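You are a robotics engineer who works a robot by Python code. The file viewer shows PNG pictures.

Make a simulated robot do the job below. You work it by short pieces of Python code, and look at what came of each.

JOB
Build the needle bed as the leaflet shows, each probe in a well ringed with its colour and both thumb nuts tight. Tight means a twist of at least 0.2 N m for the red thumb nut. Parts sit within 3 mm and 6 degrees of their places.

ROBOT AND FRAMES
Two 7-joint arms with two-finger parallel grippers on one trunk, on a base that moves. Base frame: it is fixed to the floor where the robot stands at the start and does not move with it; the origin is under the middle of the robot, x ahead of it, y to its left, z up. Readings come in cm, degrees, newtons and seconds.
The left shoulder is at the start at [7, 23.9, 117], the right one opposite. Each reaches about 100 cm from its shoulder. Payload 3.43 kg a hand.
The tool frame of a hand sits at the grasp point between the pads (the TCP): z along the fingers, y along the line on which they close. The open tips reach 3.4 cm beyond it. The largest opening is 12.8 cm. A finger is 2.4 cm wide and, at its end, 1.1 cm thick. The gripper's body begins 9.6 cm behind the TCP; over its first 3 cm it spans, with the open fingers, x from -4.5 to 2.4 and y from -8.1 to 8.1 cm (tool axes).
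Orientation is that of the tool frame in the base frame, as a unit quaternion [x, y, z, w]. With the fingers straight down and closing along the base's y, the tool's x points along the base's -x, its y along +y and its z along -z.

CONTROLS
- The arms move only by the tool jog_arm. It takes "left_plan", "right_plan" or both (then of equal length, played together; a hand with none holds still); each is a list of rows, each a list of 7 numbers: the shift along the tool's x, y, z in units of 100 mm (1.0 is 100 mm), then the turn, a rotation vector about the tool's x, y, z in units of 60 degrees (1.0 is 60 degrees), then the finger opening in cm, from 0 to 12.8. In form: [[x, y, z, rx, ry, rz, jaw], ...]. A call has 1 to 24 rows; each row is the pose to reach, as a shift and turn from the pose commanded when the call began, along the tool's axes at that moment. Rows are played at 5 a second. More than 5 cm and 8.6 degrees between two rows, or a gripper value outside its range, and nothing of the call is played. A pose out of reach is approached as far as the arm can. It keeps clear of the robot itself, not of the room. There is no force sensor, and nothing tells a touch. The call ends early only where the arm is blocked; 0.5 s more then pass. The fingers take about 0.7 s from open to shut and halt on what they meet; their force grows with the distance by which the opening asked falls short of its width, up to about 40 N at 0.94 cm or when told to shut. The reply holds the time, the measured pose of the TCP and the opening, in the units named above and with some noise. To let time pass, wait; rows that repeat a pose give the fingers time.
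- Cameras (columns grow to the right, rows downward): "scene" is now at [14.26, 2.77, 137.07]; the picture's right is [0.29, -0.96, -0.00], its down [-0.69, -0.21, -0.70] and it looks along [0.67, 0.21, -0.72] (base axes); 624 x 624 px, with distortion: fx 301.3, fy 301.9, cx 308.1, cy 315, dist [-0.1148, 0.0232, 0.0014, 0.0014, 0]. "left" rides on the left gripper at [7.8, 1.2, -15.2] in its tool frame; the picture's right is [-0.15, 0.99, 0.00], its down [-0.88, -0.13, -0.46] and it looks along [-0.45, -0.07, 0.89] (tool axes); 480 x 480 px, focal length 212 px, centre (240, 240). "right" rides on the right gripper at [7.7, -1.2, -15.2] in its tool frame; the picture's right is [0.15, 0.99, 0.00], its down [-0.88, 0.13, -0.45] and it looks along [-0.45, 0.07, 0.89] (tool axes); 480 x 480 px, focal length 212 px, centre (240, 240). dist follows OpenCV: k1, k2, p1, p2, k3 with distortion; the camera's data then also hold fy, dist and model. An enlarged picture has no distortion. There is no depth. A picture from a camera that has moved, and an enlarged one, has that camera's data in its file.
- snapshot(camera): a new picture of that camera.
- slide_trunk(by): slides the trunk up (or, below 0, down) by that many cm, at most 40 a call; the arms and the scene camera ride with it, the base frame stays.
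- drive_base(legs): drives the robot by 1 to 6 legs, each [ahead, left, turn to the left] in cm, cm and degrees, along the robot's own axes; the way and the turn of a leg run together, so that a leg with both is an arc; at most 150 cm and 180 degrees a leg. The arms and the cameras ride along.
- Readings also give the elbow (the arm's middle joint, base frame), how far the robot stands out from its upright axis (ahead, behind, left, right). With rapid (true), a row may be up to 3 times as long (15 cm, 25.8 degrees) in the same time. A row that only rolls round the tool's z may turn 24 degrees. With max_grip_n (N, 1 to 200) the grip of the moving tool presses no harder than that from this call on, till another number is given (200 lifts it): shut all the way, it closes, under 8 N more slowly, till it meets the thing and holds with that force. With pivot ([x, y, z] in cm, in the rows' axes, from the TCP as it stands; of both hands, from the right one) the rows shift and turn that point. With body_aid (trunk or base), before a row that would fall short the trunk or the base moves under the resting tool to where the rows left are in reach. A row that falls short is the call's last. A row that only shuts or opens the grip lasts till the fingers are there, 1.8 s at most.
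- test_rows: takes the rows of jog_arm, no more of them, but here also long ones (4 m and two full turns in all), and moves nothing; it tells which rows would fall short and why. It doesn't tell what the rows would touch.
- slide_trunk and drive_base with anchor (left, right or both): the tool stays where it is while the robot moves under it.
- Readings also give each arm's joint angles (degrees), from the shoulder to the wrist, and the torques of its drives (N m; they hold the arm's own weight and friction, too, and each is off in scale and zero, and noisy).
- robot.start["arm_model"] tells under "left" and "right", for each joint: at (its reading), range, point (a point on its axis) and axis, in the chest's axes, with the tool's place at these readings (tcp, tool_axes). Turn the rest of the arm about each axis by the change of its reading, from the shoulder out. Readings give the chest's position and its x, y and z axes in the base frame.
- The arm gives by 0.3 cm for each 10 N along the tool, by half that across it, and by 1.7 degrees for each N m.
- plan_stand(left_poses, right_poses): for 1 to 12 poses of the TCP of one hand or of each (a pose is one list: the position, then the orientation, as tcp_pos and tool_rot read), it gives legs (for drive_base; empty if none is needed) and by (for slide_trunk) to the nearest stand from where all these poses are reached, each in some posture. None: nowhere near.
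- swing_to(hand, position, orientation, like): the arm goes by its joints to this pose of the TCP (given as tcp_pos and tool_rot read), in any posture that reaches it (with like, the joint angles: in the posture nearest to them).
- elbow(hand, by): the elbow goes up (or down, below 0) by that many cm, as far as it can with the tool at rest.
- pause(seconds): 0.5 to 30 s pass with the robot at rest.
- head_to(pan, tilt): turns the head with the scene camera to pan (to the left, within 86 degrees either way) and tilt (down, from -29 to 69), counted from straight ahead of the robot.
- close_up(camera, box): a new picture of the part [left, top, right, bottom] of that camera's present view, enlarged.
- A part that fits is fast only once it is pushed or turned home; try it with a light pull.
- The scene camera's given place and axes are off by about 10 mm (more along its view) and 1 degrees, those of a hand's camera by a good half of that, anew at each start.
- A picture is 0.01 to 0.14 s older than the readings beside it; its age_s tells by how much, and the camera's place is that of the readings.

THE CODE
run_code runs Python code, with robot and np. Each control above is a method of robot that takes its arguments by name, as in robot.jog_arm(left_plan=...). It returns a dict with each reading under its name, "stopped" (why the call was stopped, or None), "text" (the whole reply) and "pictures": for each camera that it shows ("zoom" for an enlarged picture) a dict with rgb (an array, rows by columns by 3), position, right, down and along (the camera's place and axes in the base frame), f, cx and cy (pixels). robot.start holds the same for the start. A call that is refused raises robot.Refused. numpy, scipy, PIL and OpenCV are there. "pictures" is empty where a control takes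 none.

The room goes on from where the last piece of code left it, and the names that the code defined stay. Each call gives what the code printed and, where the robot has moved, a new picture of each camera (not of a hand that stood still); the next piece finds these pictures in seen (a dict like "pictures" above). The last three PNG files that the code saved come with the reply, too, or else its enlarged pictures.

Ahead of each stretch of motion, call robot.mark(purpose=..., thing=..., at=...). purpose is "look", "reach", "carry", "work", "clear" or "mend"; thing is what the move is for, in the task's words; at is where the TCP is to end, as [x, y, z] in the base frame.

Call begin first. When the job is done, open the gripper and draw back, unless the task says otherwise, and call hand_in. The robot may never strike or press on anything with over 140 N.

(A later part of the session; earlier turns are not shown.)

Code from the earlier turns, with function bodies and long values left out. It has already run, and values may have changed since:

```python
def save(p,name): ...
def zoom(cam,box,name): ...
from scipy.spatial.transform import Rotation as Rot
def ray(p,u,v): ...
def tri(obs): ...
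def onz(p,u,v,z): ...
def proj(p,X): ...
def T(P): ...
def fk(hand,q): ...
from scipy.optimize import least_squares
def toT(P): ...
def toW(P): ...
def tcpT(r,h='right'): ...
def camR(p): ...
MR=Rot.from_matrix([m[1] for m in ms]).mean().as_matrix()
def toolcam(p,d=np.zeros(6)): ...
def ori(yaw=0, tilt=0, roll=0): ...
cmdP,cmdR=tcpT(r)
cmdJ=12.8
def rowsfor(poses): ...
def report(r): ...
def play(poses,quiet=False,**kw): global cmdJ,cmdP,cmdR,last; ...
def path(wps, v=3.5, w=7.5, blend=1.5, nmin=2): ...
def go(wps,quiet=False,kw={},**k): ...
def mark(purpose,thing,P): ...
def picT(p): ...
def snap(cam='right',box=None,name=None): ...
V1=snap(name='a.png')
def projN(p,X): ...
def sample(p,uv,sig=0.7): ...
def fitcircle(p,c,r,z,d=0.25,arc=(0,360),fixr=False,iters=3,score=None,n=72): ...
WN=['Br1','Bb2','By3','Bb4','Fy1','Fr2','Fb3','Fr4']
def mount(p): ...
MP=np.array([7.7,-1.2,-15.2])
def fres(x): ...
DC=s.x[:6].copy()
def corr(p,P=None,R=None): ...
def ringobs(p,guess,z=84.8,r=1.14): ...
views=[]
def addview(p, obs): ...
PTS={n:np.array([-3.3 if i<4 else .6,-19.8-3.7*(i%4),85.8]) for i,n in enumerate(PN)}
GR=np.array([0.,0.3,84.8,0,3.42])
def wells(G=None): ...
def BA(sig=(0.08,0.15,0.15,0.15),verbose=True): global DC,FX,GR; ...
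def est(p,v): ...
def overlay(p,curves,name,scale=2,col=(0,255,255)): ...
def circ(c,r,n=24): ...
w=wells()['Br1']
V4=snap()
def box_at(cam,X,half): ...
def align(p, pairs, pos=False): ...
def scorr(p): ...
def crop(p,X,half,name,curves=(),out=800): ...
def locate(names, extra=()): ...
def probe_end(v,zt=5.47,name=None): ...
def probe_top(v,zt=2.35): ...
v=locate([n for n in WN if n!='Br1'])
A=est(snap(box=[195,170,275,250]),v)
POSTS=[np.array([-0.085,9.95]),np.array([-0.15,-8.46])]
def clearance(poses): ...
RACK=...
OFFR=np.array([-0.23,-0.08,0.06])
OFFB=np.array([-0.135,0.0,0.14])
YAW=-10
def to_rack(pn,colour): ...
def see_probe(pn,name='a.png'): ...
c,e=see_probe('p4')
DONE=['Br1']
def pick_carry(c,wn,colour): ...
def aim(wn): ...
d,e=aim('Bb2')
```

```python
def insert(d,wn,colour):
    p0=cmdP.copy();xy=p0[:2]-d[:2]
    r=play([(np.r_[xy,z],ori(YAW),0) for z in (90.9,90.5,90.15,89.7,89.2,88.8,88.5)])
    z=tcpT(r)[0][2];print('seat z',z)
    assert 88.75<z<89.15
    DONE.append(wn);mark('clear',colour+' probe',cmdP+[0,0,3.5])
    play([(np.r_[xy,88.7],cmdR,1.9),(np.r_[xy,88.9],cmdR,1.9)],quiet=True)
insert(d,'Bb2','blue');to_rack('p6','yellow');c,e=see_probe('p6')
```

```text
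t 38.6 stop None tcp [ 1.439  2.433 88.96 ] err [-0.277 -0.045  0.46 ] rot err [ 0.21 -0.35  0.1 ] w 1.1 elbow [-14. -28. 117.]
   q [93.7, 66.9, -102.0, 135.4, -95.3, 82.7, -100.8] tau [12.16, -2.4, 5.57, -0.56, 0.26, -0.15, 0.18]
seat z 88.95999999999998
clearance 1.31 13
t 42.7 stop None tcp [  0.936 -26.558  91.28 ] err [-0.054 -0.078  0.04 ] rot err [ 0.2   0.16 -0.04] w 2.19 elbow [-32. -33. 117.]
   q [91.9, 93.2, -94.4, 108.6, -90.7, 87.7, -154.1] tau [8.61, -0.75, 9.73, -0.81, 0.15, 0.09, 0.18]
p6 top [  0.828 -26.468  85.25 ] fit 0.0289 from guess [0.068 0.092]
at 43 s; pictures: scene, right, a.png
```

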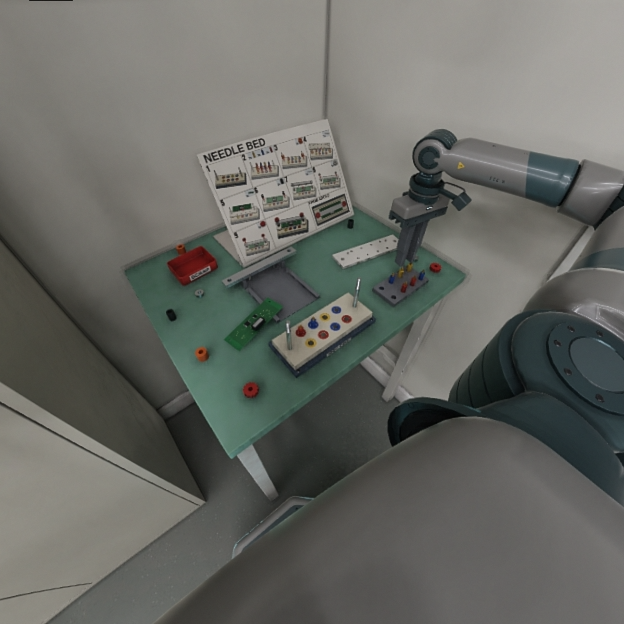

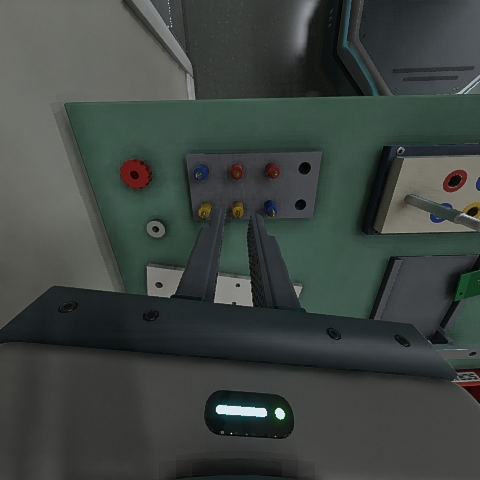

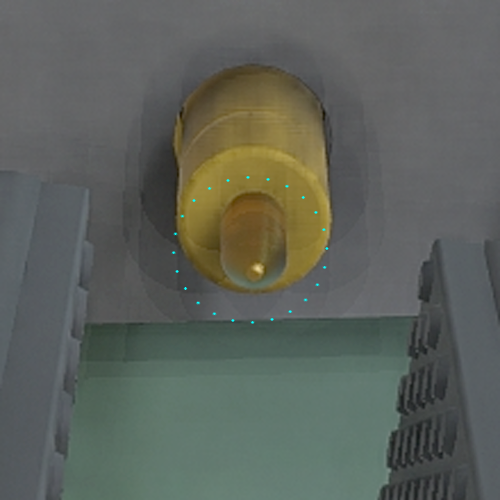

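```python
def fitcircle(p,c,r,z,d=0.25,arc=(0,360),fixr=False,iters=3,feat=None,n=72):
    c=np.array(c[:2],float)
    for it in range(iters):
        a=np.radians(np.linspace(*arc,n,endpoint=False));dd=d if it==0 else max(d/2,0.08) if it==1 else 0.08
        rr=np.linspace(r-dd,r+dd,41);U=np.c_[np.cos(a),np.sin(a)]
        X=np.concatenate([c+U[:,None]*rr[None,:,None],np.full((n,41,1),z)],-1)
        I=sample(p,projN(p,X.reshape(-1,3))).reshape(n,41,3)
        g=np.linalg.norm(np.gradient(I,axis=1),axis=2) if feat is None else np.clip(-np.gradient(feat(I),axis=1),0,None)
        k=g[:,2:-2].argmax(1)+2;i=np.arange(n)
        gg=np.clip(g-0.6*g[i,k][:,None],0,None)*(abs(np.arange(41)[None]-k[:,None])<=8)
        re=(gg*rr).sum(1)/np.maximum(gg.sum(1),1e-9);ok=gg.sum(1)>1e-6;E=(c+U*re[:,None])[ok]
        f=lambda x:np.linalg.norm(E-x[:2],axis=1)-(r if fixr else x[2])
        s=least_squares(f,np.r_[c,r],loss='cauchy',f_scale=0.02);c=s.x[:2];r=r if fixr else s.x[2]
    return np.r_[c,z],r,float(np.median(abs(s.fun)))
chroma=lambda I:I.max(-1)-I.min(-1)
def see_probe(pn,name='a.png'):
    p=snap(box=[195,170,275,250]);P,R=p['tcp'];Rc=camR(p)@MR.T
    P=np.r_[cmdP[:2]+OFFR[:2],(P[2]+cmdP[2]+OFFR[2])/2];R=Rot.from_matrix([R,Rc]).mean().as_matrix()
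    A=corr(p,P,R);c,rr,e=fitcircle(A,RACK[pn],0.595,85.25,d=0.3,arc=(-105+YAW,105+YAW),fixr=True,feat=chroma)
    crop(A,c,110,name,[circ(c,0.595)],out=500);print(pn,'top',c,'fit',round(e,4),'from guess',c[:2]-RACK[pn]);return c,e
c,e=see_probe('p6');assert e<0.012 and np.abs(c[:2]-RACK['p6']).max()<0.3
pick_carry(c,'By3','yellow');d,e=aim('By3')
```

```text
p6 top [  0.589 -26.433  85.25 ] fit 0.002 from guess [-0.171  0.127]
grip 1.1
clearance 1.57 13
t 48.0 stop None tcp [ 1.382 -1.016 91.42 ] err [-0.345 -0.073  0.06 ] rot err [-0.05  0.15  0.1 ] w 1.09 elbow [-17. -29. 116.]
   q [88.7, 72.1, -91.2, 134.1, -92.0, 88.5, -107.5] tau [14.33, 0.6, 7.97, -1.29, 0.19, -0.05, 0.06]
located 7 [ 1.531 -1.012 91.495] -tcp [0.149 0.004 0.075] -cmd [-0.197 -0.07   0.135] px 0.18000000000000002
end in tool [-0.162 -0.002  5.55 ] fit 0.0017 top in tool [-0.131 -0.007  2.37 ] 0.0027 end-well [ 0.096 -0.1    1.044]
at 48 s; pictures: scene, right, a.png, b.png, c.png
```

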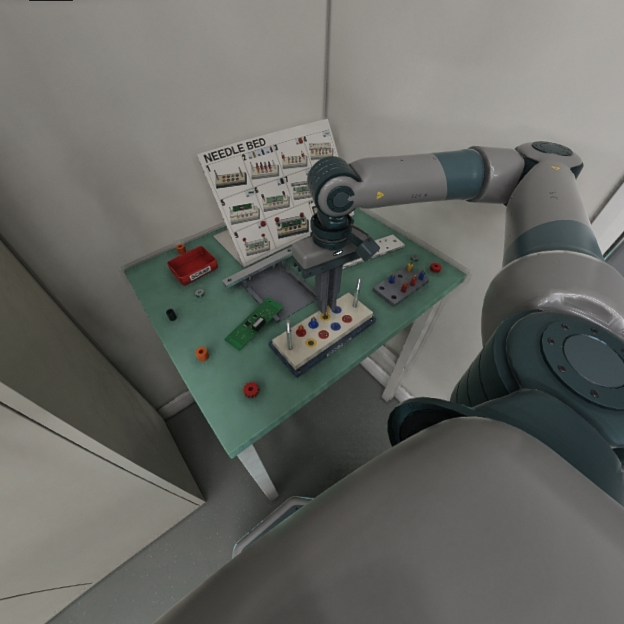

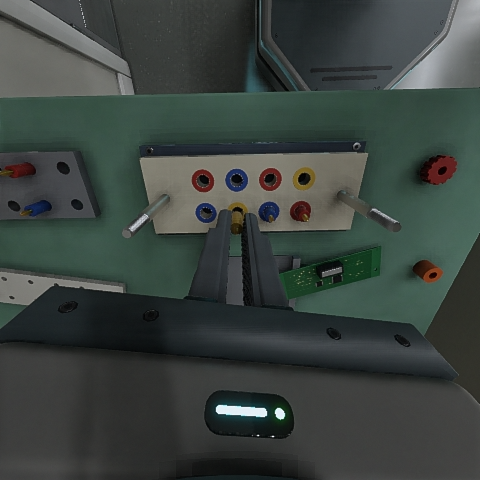

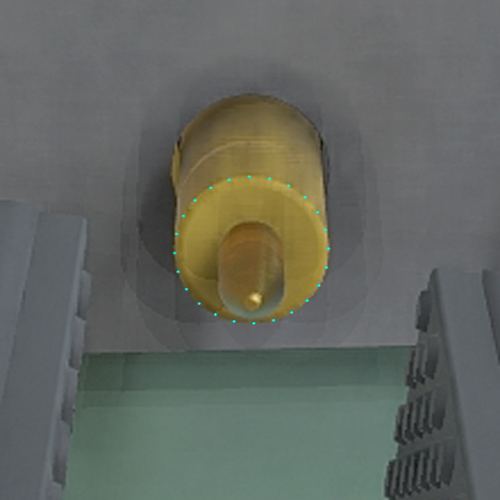

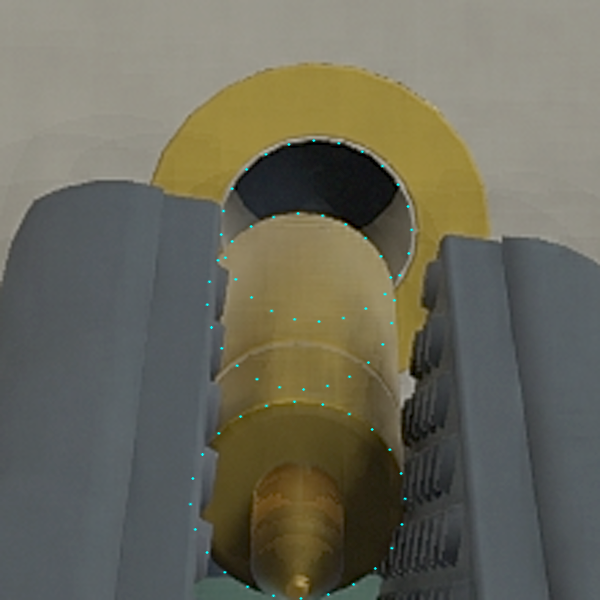

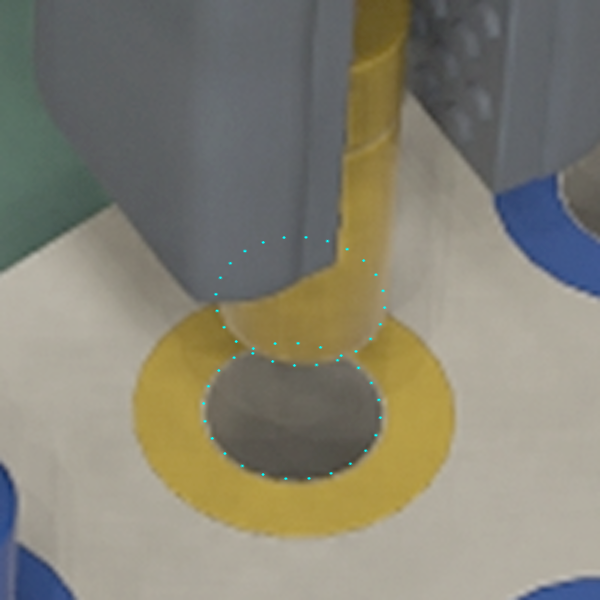

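```python
insert(d,'By3','yellow');to_rack('p5','blue');c,e=see_probe('p5');assert e<0.012 and np.abs(c[:2]-RACK['p5']).max()<0.3
pick_carry(c,'Bb4','blue');d,e=aim('Bb4')
```

```text
t 49.6 stop None tcp [ 1.32  -0.936 88.91 ] err [-0.311 -0.093  0.41 ] rot err [0.  0.  0.1] w 1.09 elbow [-17. -30. 116.]
   q [86.5, 71.6, -94.1, 133.9, -96.1, 85.5, -107.0] tau [12.67, -0.55, 6.89, -0.34, 0.29, -0.49, 0.21]
seat z 88.90999999999998
clearance 1.27 11
t 53.3 stop None tcp [  0.684 -22.961  91.36 ] err [-0.306 -0.141  0.12 ] rot err [0.15 0.05 0.21] w 2.11 elbow [-32. -33. 117.]
   q [85.1, 92.1, -88.1, 114.0, -91.1, 87.2, -147.8] tau [8.77, 1.92, 9.08, -0.79, 0.18, -0.04, 0.18]
p5 top [  0.705 -22.782  85.25 ] fit 0.0029 from guess [-0.055  0.118]
grip 1.12
clearance 1.03 12
t 58.7 stop None tcp [ 1.609 -4.353 91.48 ] err [-0.108 -0.008  0.12 ] rot err [0.15 0.05 0.1 ] w 1.12 elbow [-20. -30. 116.]
   q [87.5, 76.4, -90.0, 132.0, -92.0, 88.6, -114.0] tau [13.27, 0.56, 8.12, -0.07, 0.21, -0.01, 0.2]
located 7 [ 1.545 -4.383 91.458] -tcp [-0.063 -0.03  -0.022] -cmd [-0.171 -0.037  0.098] px 0.16000000000000003
end in tool [-0.073 -0.03   5.55 ] fit 0.002 top in tool [-0.021 -0.004  2.37 ] 0.0042 end-well [ 0.023 -0.07   1.007]
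at 59 s; pictures: scene, right, a.png, b.png, c.png
```

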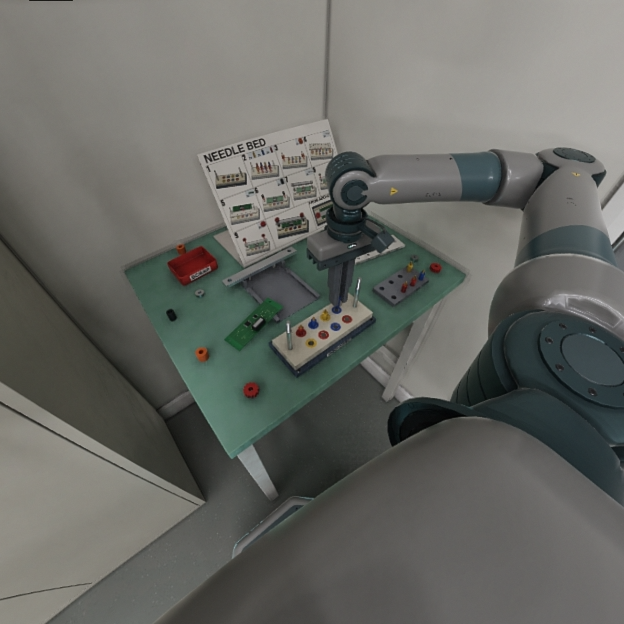

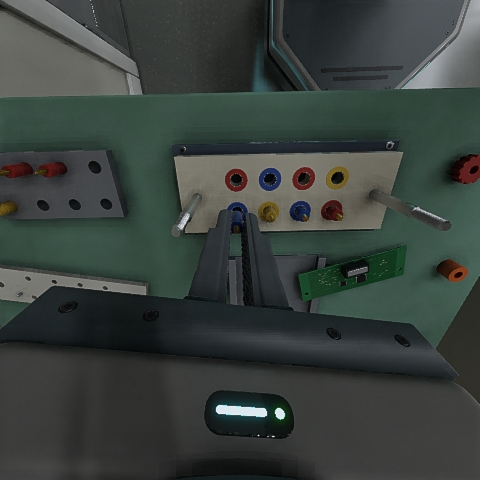

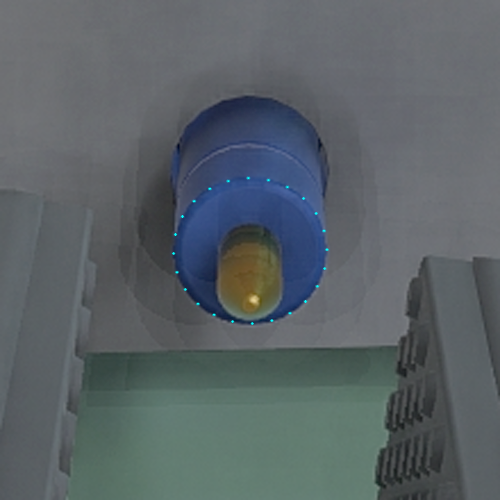

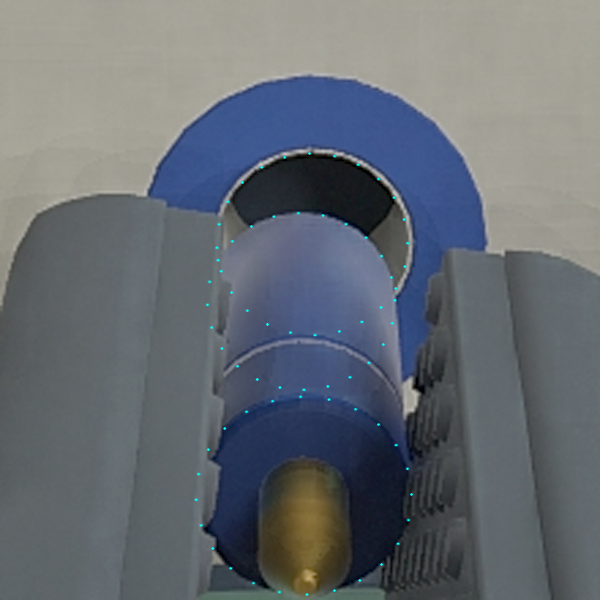

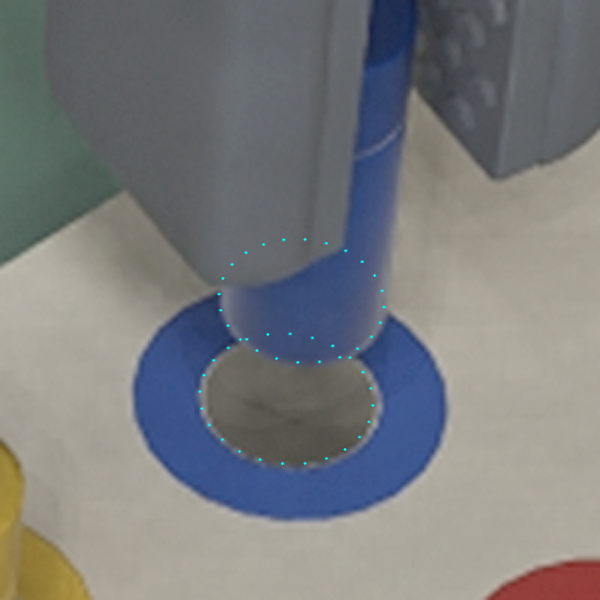

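```python
insert(d,'Bb4','blue');to_rack('p7','yellow');c,e=see_probe('p7');assert e<0.012 and np.abs(c[:2]-RACK['p7']).max()<0.35
pick_carry(c,'Fy1','yellow');d,e=aim('Fy1')
```

```text
t 60.4 stop None tcp [ 1.379 -4.313 89.09 ] err [-0.314 -0.037  0.59 ] rot err [0.   0.   0.21] w 1.12 elbow [-20. -30. 116.]
   q [85.1, 76.0, -92.6, 131.7, -95.8, 85.4, -113.6] tau [10.21, -0.47, 6.02, -0.52, 0.27, -0.29, 0.21]
seat z 89.08999999999999
clearance 0.71 12
t 64.3 stop None tcp [  0.75  -30.293  91.26 ] err [-0.24  -0.203  0.02 ] rot err [0.1  0.21 0.1 ] w 2.22 elbow [-33. -33. 117.]
   q [83.0, 93.9, -85.9, 103.1, -90.1, 87.2, -160.3] tau [8.01, 3.17, 9.72, -0.82, 0.21, -0.04, 0.2]
p7 top [  0.714 -29.971  85.25 ] fit 0.0022 from guess [-0.046  0.199]
grip 1.11
clearance 1.01 17
t 70.9 stop None tcp [-1.976  5.851 91.5  ] err [-0.324 -0.023  0.14 ] rot err [ 0.1  -0.05  0.1 ] w 1.11 elbow [-12. -27. 114.]
   q [81.8, 63.7, -83.9, 142.6, -93.4, 92.1, -91.0] tau [15.53, 1.94, 7.67, -0.68, 0.25, -0.04, 0.09]
located 5 [-1.88   5.921 91.498] -tcp [ 0.096  0.07  -0.002] -cmd [-0.228  0.047  0.138] px 0.2
end in tool [-0.005 -0.026  5.55 ] fit 0.0019 top in tool [ 0.03  -0.003  2.37 ] 0.0065 end-well [-0.083  0.022  1.048]
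at 71 s; pictures: scene, right, a.png, b.png, c.png
```

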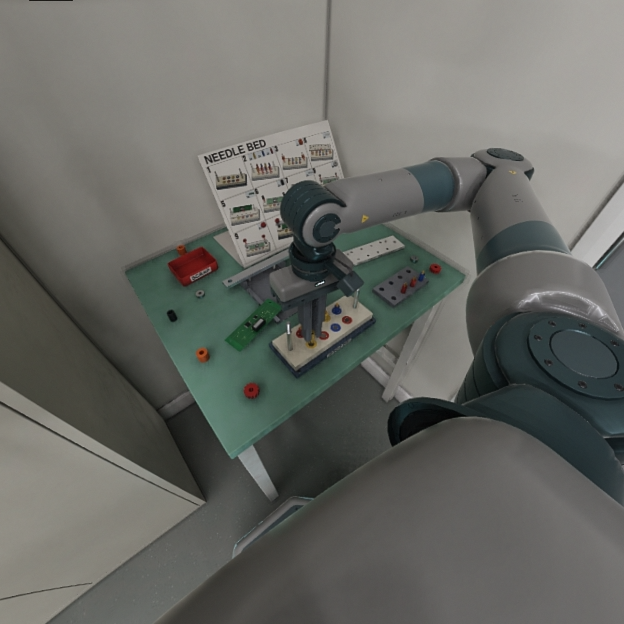

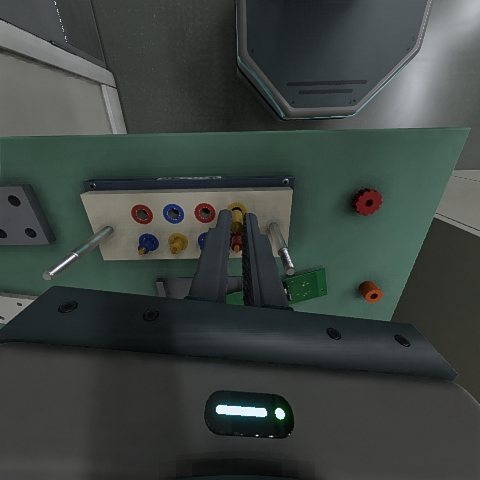

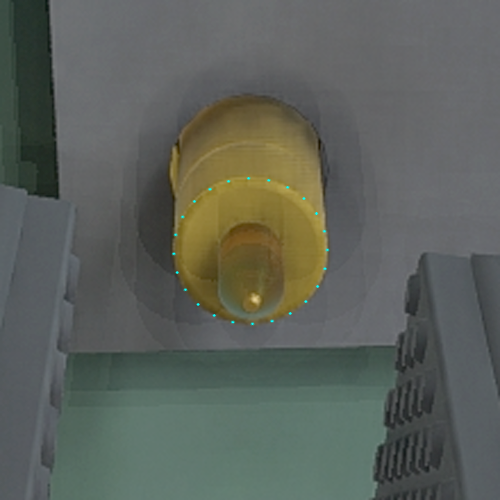

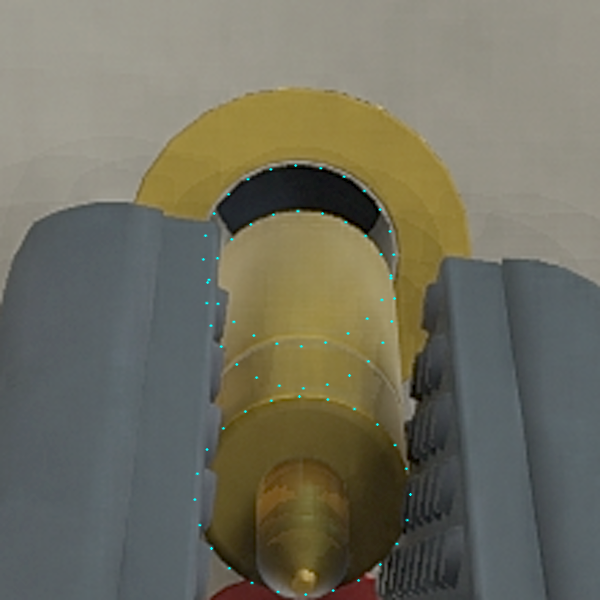

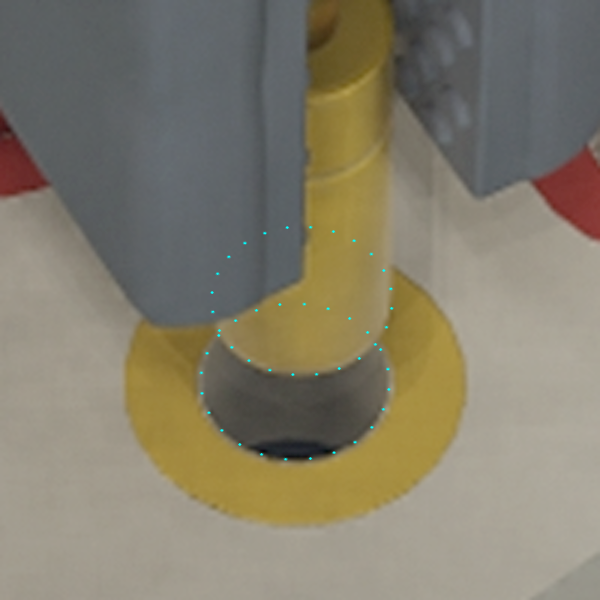

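```python
insert(d,'Fy1','yellow');to_rack('p1','red');c,e=see_probe('p1');assert e<0.012 and np.abs(c[:2]-RACK['p1']).max()<0.35
pick_carry(c,'Fr2','red');d,e=aim('Fr2')
```

```text
t 72.7 stop None tcp [-1.868  5.838 88.99 ] err [-0.3   -0.015  0.49 ] rot err [0.  0.  0.1] w 1.11 elbow [-12. -27. 113.]
   q [78.4, 63.6, -85.4, 141.7, -97.8, 90.5, -91.7] tau [13.02, 1.45, 5.62, -1.13, -0.26, -0.19, 0.19]
seat z 88.98999999999998
clearance 0.67 12
t 76.3 stop None tcp [ -3.185 -22.778  91.45 ] err [-0.195 -0.008  0.21 ] rot err [ 0.05 -0.15  0.21] w 2.21 elbow [-35. -33. 118.]
   q [77.6, 97.6, -81.8, 119.5, -90.6, 85.4, -147.7] tau [6.08, 5.18, 9.15, -0.55, 0.24, -0.06, 0.23]
p1 top [ -3.282 -22.842  85.25 ] fit 0.0022 from guess [-0.062  0.008]
grip 1.12
clearance 1.6 13
t 81.6 stop None tcp [-1.993  2.448 91.46 ] err [-0.329 -0.024  0.1  ] rot err [0.   0.   0.21] w 1.11 elbow [-16. -29. 115.]
   q [79.1, 69.5, -82.0, 141.3, -94.1, 91.5, -98.2] tau [14.0, 2.07, 7.73, -0.24, 0.19, 0.11, 0.2]
located 4 [-1.866  2.471 91.476] -tcp [0.127 0.024 0.016] -cmd [-0.203 -0.     0.116] px 0.1
end in tool [-0.038  0.037  5.55 ] fit 0.003 top in tool [ 0.    -0.014  2.37 ] 0.0061 end-well [-0.02   0.038  1.025]
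at 82 s; pictures: scene, right, a.png, b.png, c.png
```

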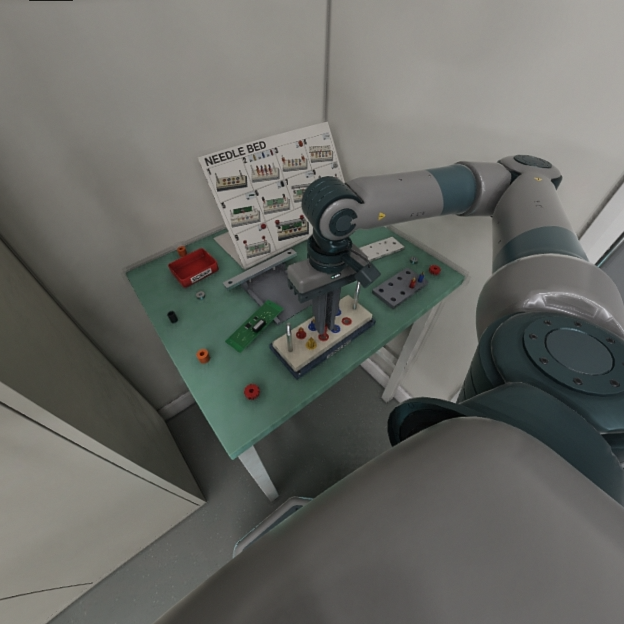

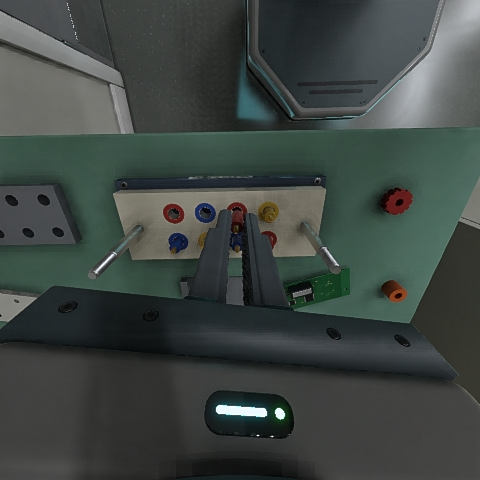

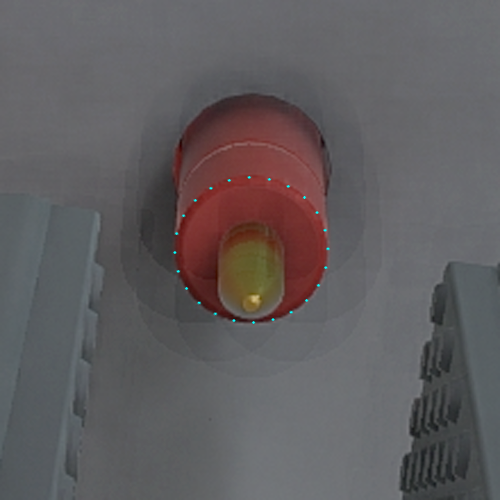

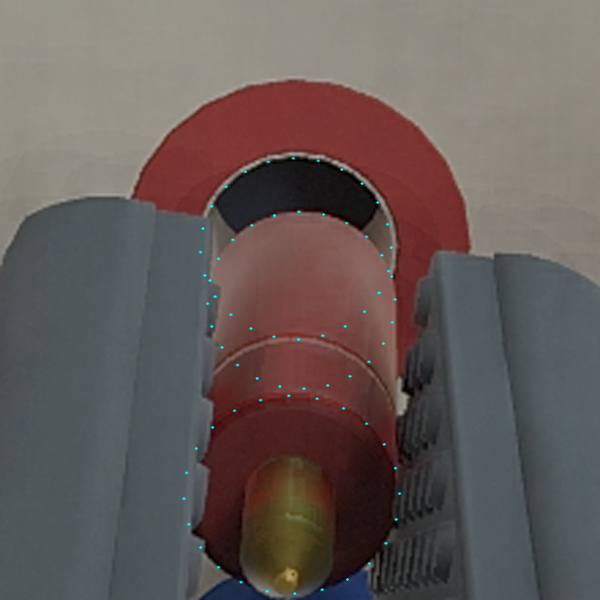

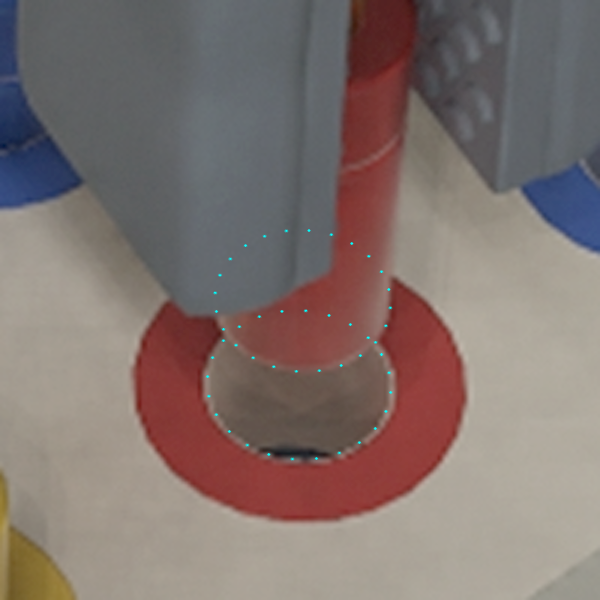

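```python
insert(d,'Fr2','red');RACK['p3']=[-3.25,-30.05];to_rack('p3','blue');c,e=see_probe('p3');assert e<0.012 and np.abs(c[:2]-RACK['p3']).max()<0.35
OFFB=np.array([-0.19,-0.02,0.12])
pick_carry(c,'Fb3','blue');d,e=aim('Fb3')
```

```text
t 83.5 stop None tcp [-1.918  2.396 88.97 ] err [-0.275 -0.037  0.47 ] rot err [ 0.1  -0.05  0.32] w 1.11 elbow [-16. -29. 113.]
   q [75.8, 69.4, -83.4, 140.7, -98.4, 89.4, -98.6] tau [11.07, 3.7, 5.36, -0.73, 0.02, -0.03, 0.19]
seat z 88.96999999999998
clearance 1.34 14
t 87.9 stop None tcp [ -3.333 -30.188  91.29 ] err [-0.313 -0.218  0.05 ] rot err [ 0.1  -0.05 -0.15] w 2.2 elbow [-37. -33. 119.]
   q [74.7, 99.5, -80.8, 108.5, -89.4, 83.4, -160.1] tau [5.83, 6.37, 9.57, -0.99, 0.19, -0.04, 0.2]
p3 top [ -3.353 -29.953  85.25 ] fit 0.0041 from guess [-0.103  0.097]
grip 1.11
clearance 1.56 15
t 93.9 stop None tcp [-1.746 -0.987 91.47 ] err [-0.126 -0.076  0.09 ] rot err [ 0.1  -0.05 -0.15] w 1.1 elbow [-19. -30. 115.]
   q [79.4, 74.8, -81.9, 139.5, -93.5, 90.4, -104.8] tau [12.49, 3.04, 7.77, -0.47, 0.2, -0.03, 0.13]
located 5 [-1.749 -0.892 91.492] -tcp [-0.003  0.095  0.022] -cmd [-0.129  0.02   0.112] px 0.30000000000000004
end in tool [-0.175 -0.014  5.55 ] fit 0.0015 top in tool [-0.14  -0.005  2.37 ] 0.0042 end-well [0.244 0.016 1.042]
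at 94 s; pictures: scene, right, a.png, b.png, c.png
```

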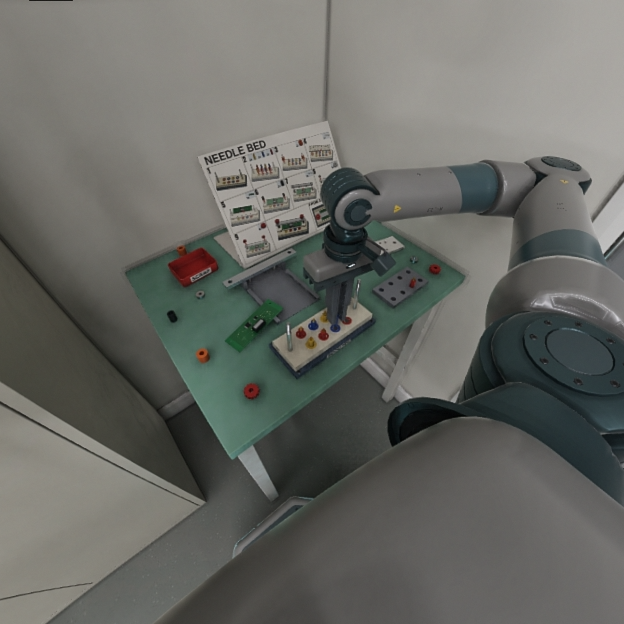

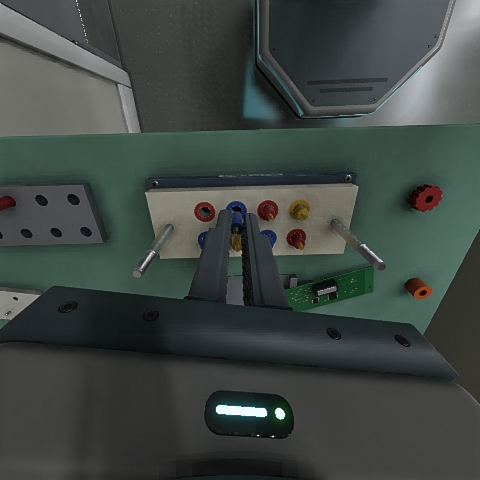

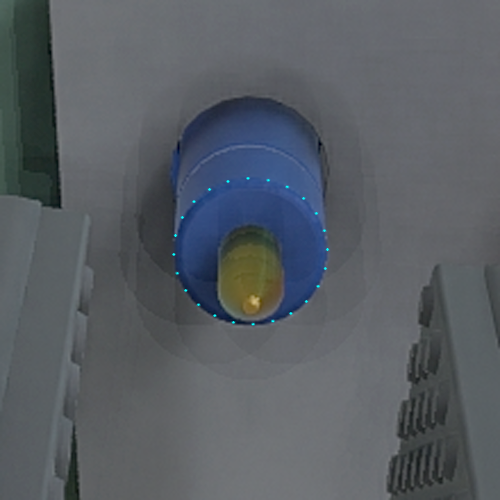

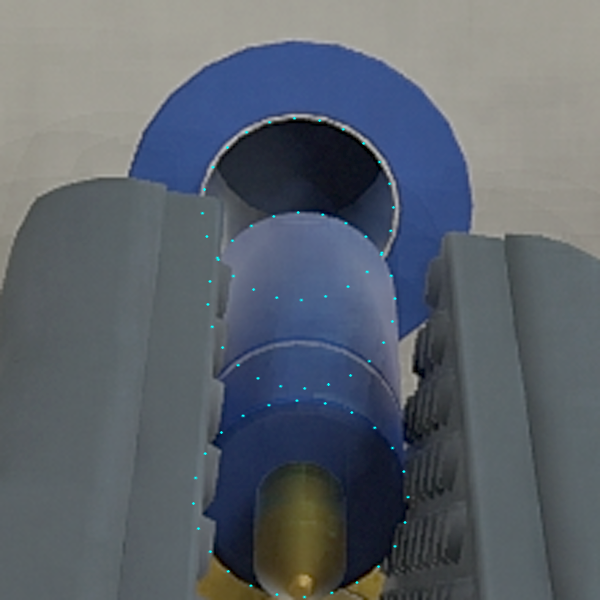

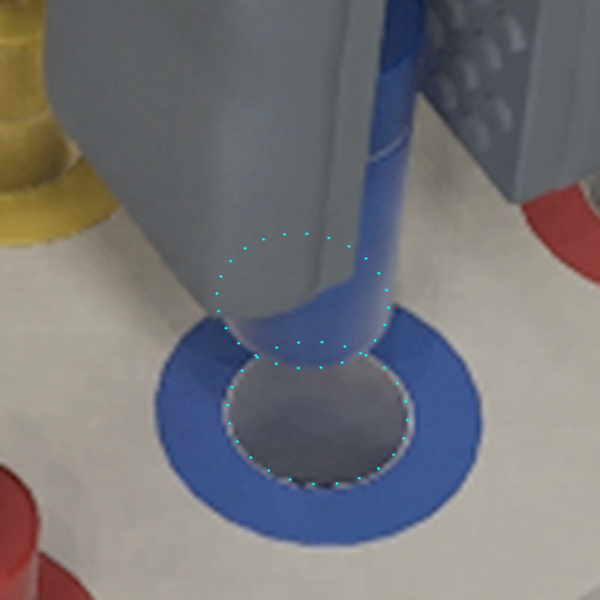

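```python
insert(d,'Fb3','blue');RACK['p2']=[-3.3,-26.42];to_rack('p2','red');c,e=see_probe('p2');assert e<0.012 and np.abs(c[:2]-RACK['p2']).max()<0.35
Vpl=snap(box=[60,130,330,400]);Vn=snap(box=[90,170,210,290])
pick_carry(c,'Fr4','red');d,e=aim('Fr4')
```

```text
t 95.6 stop None tcp [-2.054 -0.93  88.93 ] err [-0.191 -0.003  0.43 ] rot err [ 0.26 -0.25 -0.15] w 1.1 elbow [-20. -30. 114.]
   q [75.9, 75.0, -83.4, 139.6, -97.9, 87.9, -104.7] tau [9.86, 2.91, 4.99, 0.05, 0.4, -0.08, 0.21]
seat z 88.92999999999999
clearance 1.32 11
t 99.7 stop None tcp [ -3.286 -26.506  91.38 ] err [-0.216 -0.166  0.14 ] rot err [ 0.05  0.1  -0.15] w 2.16 elbow [-36. -33. 119.]
   q [72.9, 98.8, -78.8, 114.2, -90.0, 83.7, -153.6] tau [6.52, 5.82, 9.03, -0.91, 0.17, 0.06, 0.25]
p2 top [ -3.361 -26.388  85.25 ] fit 0.003 from guess [-0.061  0.032]
grip 1.13
clearance 0.97 13
t 105.2 stop None tcp [-1.776 -4.406 91.54 ] err [-0.144 -0.091  0.16 ] rot err [ 0.15  0.31 -0.15] w 1.13 elbow [-22. -31. 116.]
   q [75.6, 79.4, -78.8, 137.1, -93.8, 89.8, -111.8] tau [12.1, 4.34, 7.85, -0.34, 0.3, 0.04, 0.11]
located 5 [-1.784 -4.34  91.532] -tcp [-0.008  0.066 -0.008] -cmd [-0.153 -0.026  0.152] px 0.12
end in tool [-0.088 -0.064  5.549] fit 0.002 top in tool [-0.033  0.003  2.37 ] 0.0054 end-well [ 0.09  -0.07   1.081]
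at 105 s; pictures: scene, right, a.png, b.png, c.png
```

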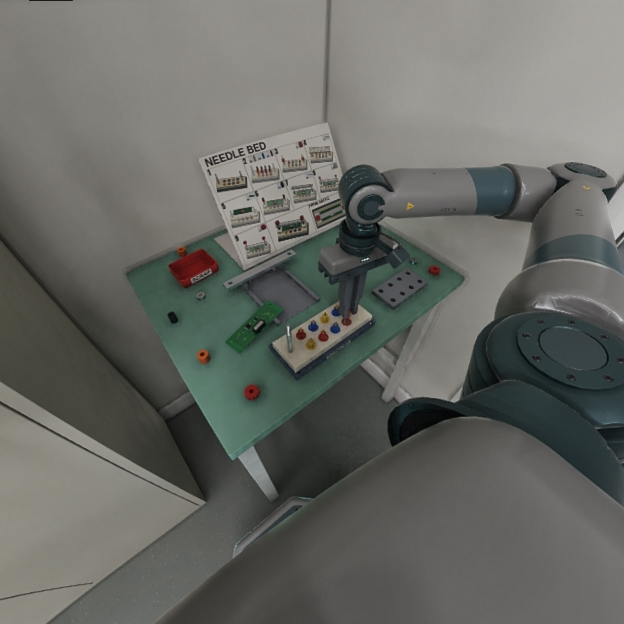

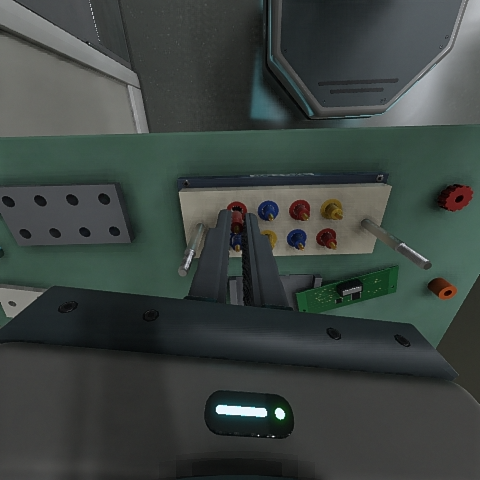

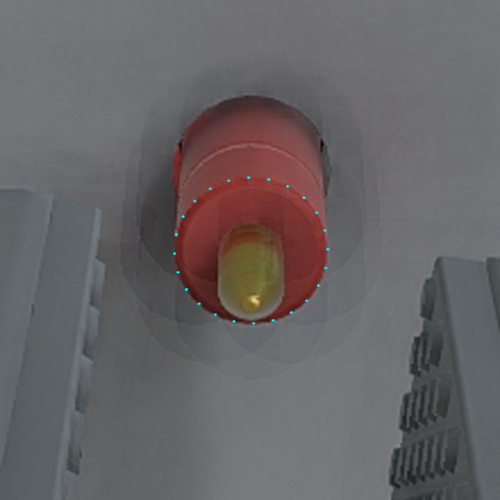

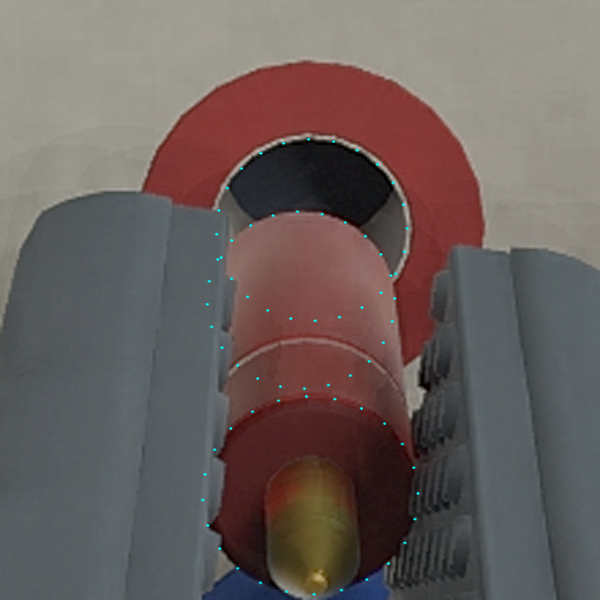

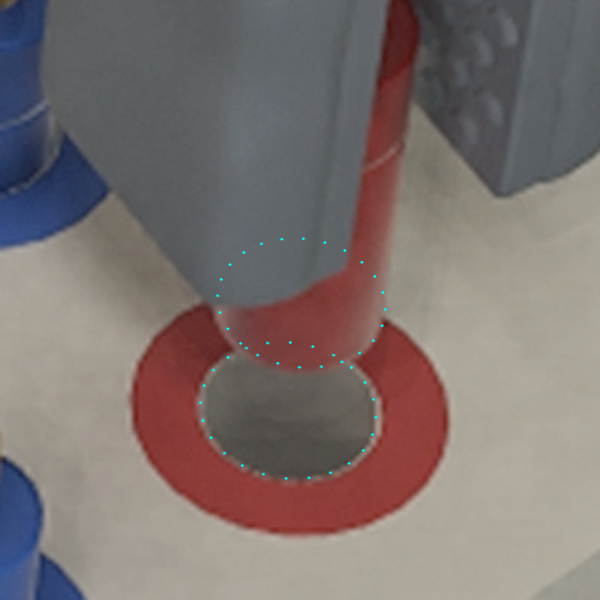

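```python
vA=views[-1]
PA1=snap(box=[150,205,230,285],name='a.png');PA2=snap(box=[355,205,435,285],name='b.png');PA3=snap(box=[400,250,480,330],name='c.png')
PA4=snap(box=[290,250,410,370]);PA5=snap(box=[400,160,480,240])
SB=snap('scene',[270,270,380,380])
print(mount(PA1))
```

```text
(array([  7.82 ,  -1.006, -15.117]), array([-0.187, -0.065,  0.042]))
at 105 s; pictures: a.png, b.png, c.png
```

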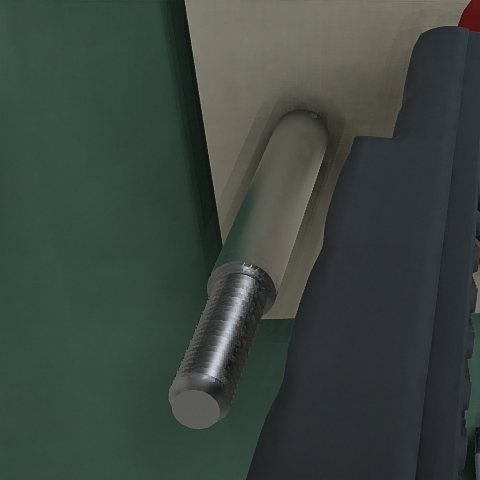

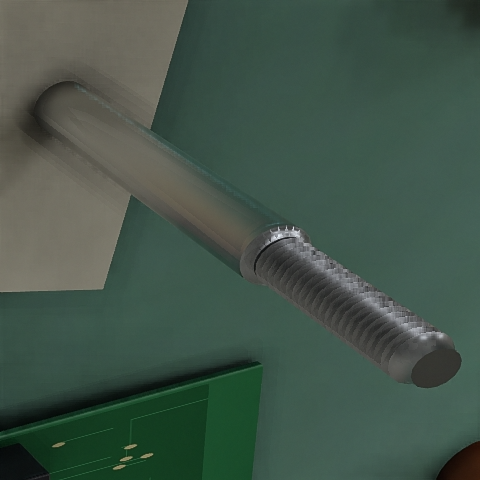

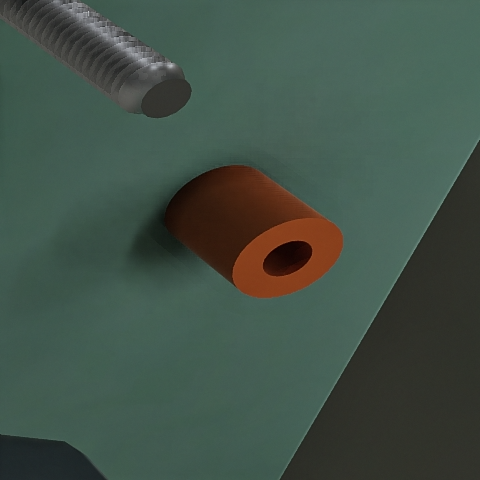

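```python
def addobs(v,q,n,uv,sg): v['obs'].append((n,np.array([(uv[0]-q['cx'])/q['f'],(uv[1]-q['cy'])/q['f']]),sg/q['f']))
addobs(vA,PA1,'postR',(196,409),0.8);addobs(vA,PA2,'postL',(436.5,368),0.8)
BA(verbose=False);print(GR,DC[:3],np.degrees(DC[3:]),PTS['postL'],PTS['postR'])
d_=np.array([v['est'][0]-v['tcp'][0] for v in views]);print('tcp noise',d_.std(0));d_=np.array([v['est'][0]-v['camtcp'][0] for v in views]);print('cam noise',d_.std(0),d_.mean(0))
print(np.array([np.r_[v['est'][0],v['est'][0]-v['cmd'][0],Rot.from_matrix(v['est'][1]@v['cmd'][1].T).as_rotvec(degrees=True)] for v in views]))
for q,n,nm in((PA1,'postR','a.png'),(PA2,'postL','b.png')):
    A=est(q,vA);x,y,z=PTS[n];c,rr,e=fitcircle(A,[x,y],0.28,z,d=0.07);print(n,c,rr,e)
    overlay(A,[circ([x,y,z],0.28),circ([x,y,GR[2]],0.5),circ([x,y,z-2.6],0.5)],nm,scale=1.5)
A=est(PA3,vA);X,e=tri([(A,287,258),(est(V4,views[3]),359,291),(est(V1,views[1]),370,258)]);print(X,e)
c,ro,e=fitcircle(A,X,1.1,X[2],d=0.2,feat=chroma);ci,ri,ei=fitcircle(A,c,0.52,X[2],d=0.1);print(c,ro,e,ci,ri,ei)
for zz in (81.5,81.7,81.9): print(zz,fitcircle(A,c,ro,zz,d=0.2,arc=(170,290),fixr=True,feat=chroma))
overlay(A,[circ(c,ro),circ(ci,ri),circ(np.r_[c[:2],81.7],ro)],'c.png',scale=1.5)
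```

```text
[-0.142  0.759 84.885 -0.003  3.404] [-0.089  0.162 -0.067] [0.109 0.608 0.11 ] [-0.124  9.959 93.59 ] [-0.135 -8.467 93.516]
tcp noise [0.058 0.051 0.034]
cam noise [0.065 0.054 0.067] [-0.032  0.     0.024]
[[ 10.277  23.991 111.306  -0.027   0.035  -0.004   0.012  -0.03   -0.021]
 [  2.344  -1.08  101.074  -0.156  -0.08    0.074   0.288   0.142  -0.048]
 [ -3.558 -19.88   92.028  -0.258  -0.08    0.028   0.059  -0.252   0.048]
 [  1.65    5.927  92.133  -0.184  -0.002   0.173   0.073   0.228   0.01 ]
 [  1.648   5.806  90.695  -0.166  -0.003   0.135   0.106   0.06    0.007]
 [  1.633   5.812  88.961  -0.181   0.003   0.351   0.014   0.053   0.013]
 [  1.62    5.856  88.938  -0.194   0.047   0.728   0.004  -0.075  -0.004]
 [  1.643   5.813  89.136  -0.171   0.005   0.066   0.077   0.145   0.014]
 [  1.55    2.434  91.493  -0.19   -0.026   0.133   0.177  -0.074   0.059]
 [  1.5    -1.018  91.478  -0.227  -0.075   0.118  -0.033   0.027   0.11 ]
 [  1.513  -4.39   91.435  -0.204  -0.044   0.075   0.084   0.058   0.116]
 [ -1.922   5.919  91.505  -0.27    0.045   0.145  -0.002  -0.098   0.139]
 [ -1.901   2.465  91.467  -0.238  -0.006   0.107   0.068  -0.032   0.232]
 [ -1.784  -0.898  91.484  -0.164   0.013   0.104   0.182  -0.132  -0.171]
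 [ -1.815  -4.346  91.48   -0.184  -0.031   0.1     0.172   0.15   -0.224]]
postR [-0.12  -8.473 93.516] 0.29961472055297494 0.0018014831988082958
postL [-0.115  9.963 93.59 ] 0.29701221036446984 0.0025928932198628074
[11.05 24.46 84.2 ] [0.05, 0.13, 0.1]
[11.11  24.437 84.2  ] 1.1805124778122544 0.0037616332340162373 [11.115 24.442 84.2  ] 0.5240672814827327 0.0018745890679165433
81.5 (array([10.931, 24.442, 81.5  ]), np.float64(1.1805124778122544), 0.03160658528157245)
81.7 (array([11.042, 24.317, 81.7  ]), np.float64(1.1805124778122544), 0.03485875199507915)
81.9 (array([11.078, 24.54 , 81.9  ]), np.float64(1.1805124778122544), 0.030545942986903718)
at 105 s; pictures: a.png, b.png, c.png
```

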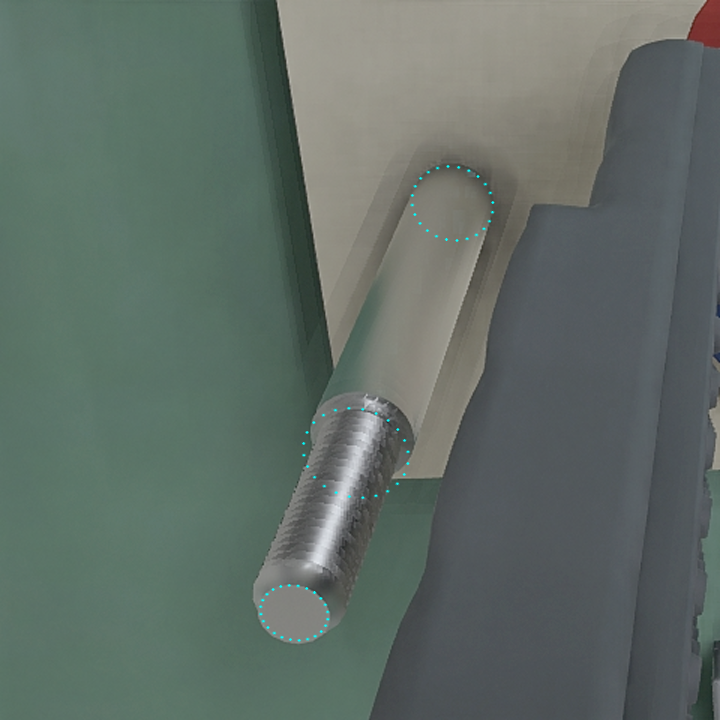

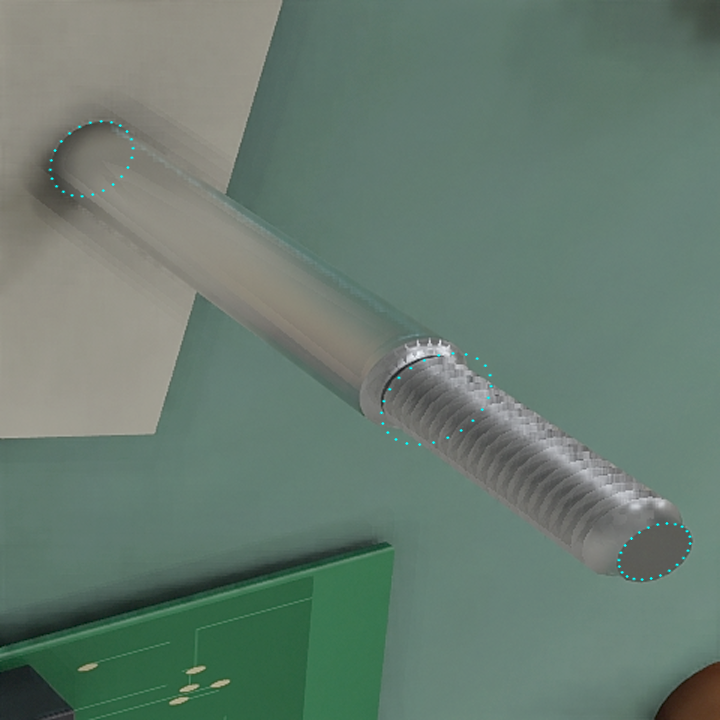

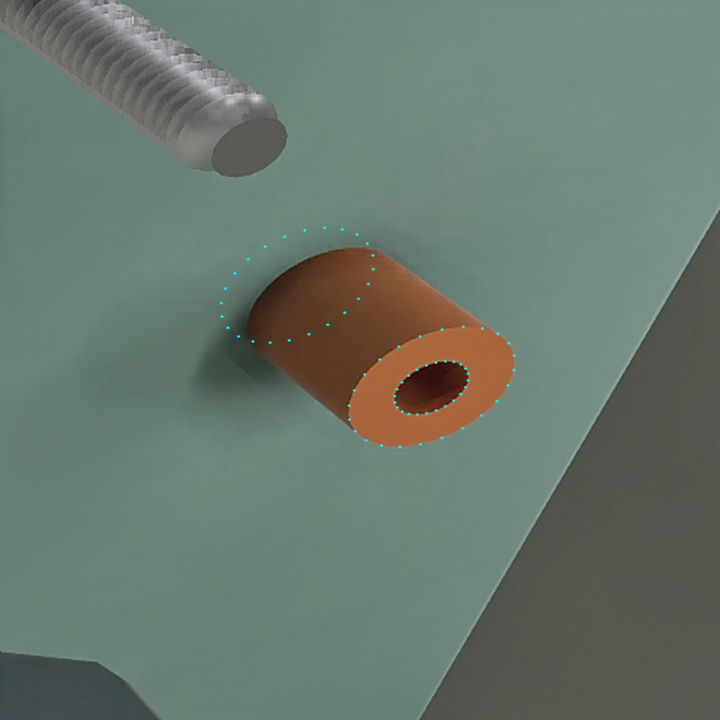

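```python
insert(d,'Fr4','red')
POSTS=[PTS['postL'][:2].copy(),PTS['postR'][:2].copy()]
OFFB=np.array([-0.19,-0.01,0.12])
g=np.array([11.1,24.5,91.0]);mark('reach','orange spacer',[11.1,24.5,85.7]);p0=cmdP.copy()
ps=path([(np.r_[p0[:2],92.6],cmdR,1.9),([4.5,3,94],ori(-10),2.6),(g+[0,-1,2],ori(-10),3.8),(g-OFFB,ori(-10),3.8)],v=3.5,blend=1);cl=clearance(ps);print(cl);assert cl>0.25
play(ps)
def here(p):
    # best guess of the tool's pose from both readings
    P,R=p['tcp'];Rc=camR(p)@MR.T;Pc=p['position']-Rc@MP
    return 0.6*P+0.4*Pc,Rot.from_matrix([R,Rc,p['cmd'][1]]).mean().as_matrix()
VO=snap(box=[195,160,275,240],name='a.png');VOfull=snap()
SB=snap('scene',[270,270,380,380],'b.png')
```

```text
t 107.0 stop None tcp [-2.016 -4.422 88.86 ] err [-0.295 -0.179  0.36 ] rot err [-0.1   0.05 -0.26] w 1.12 elbow [-22. -31. 115.]
   q [72.3, 79.2, -80.4, 136.9, -97.8, 87.1, -111.7] tau [7.87, 3.26, 4.71, -0.7, 0.28, -0.35, 0.18]
seat z 88.85999999999999
0.89
t 112.0 stop None tcp [11.169 24.463 91.01 ] err [-0.121 -0.047  0.13 ] rot err [ 0.15  0.05 -0.15] w 3.81 elbow [  4.  -9. 112.]
   q [80.7, 31.0, -82.8, 115.8, -96.3, 95.4, -85.3] tau [25.39, 0.54, 9.54, -0.08, 0.33, -0.01, 0.1]
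at 112 s; pictures: scene, right, a.png, b.png
```

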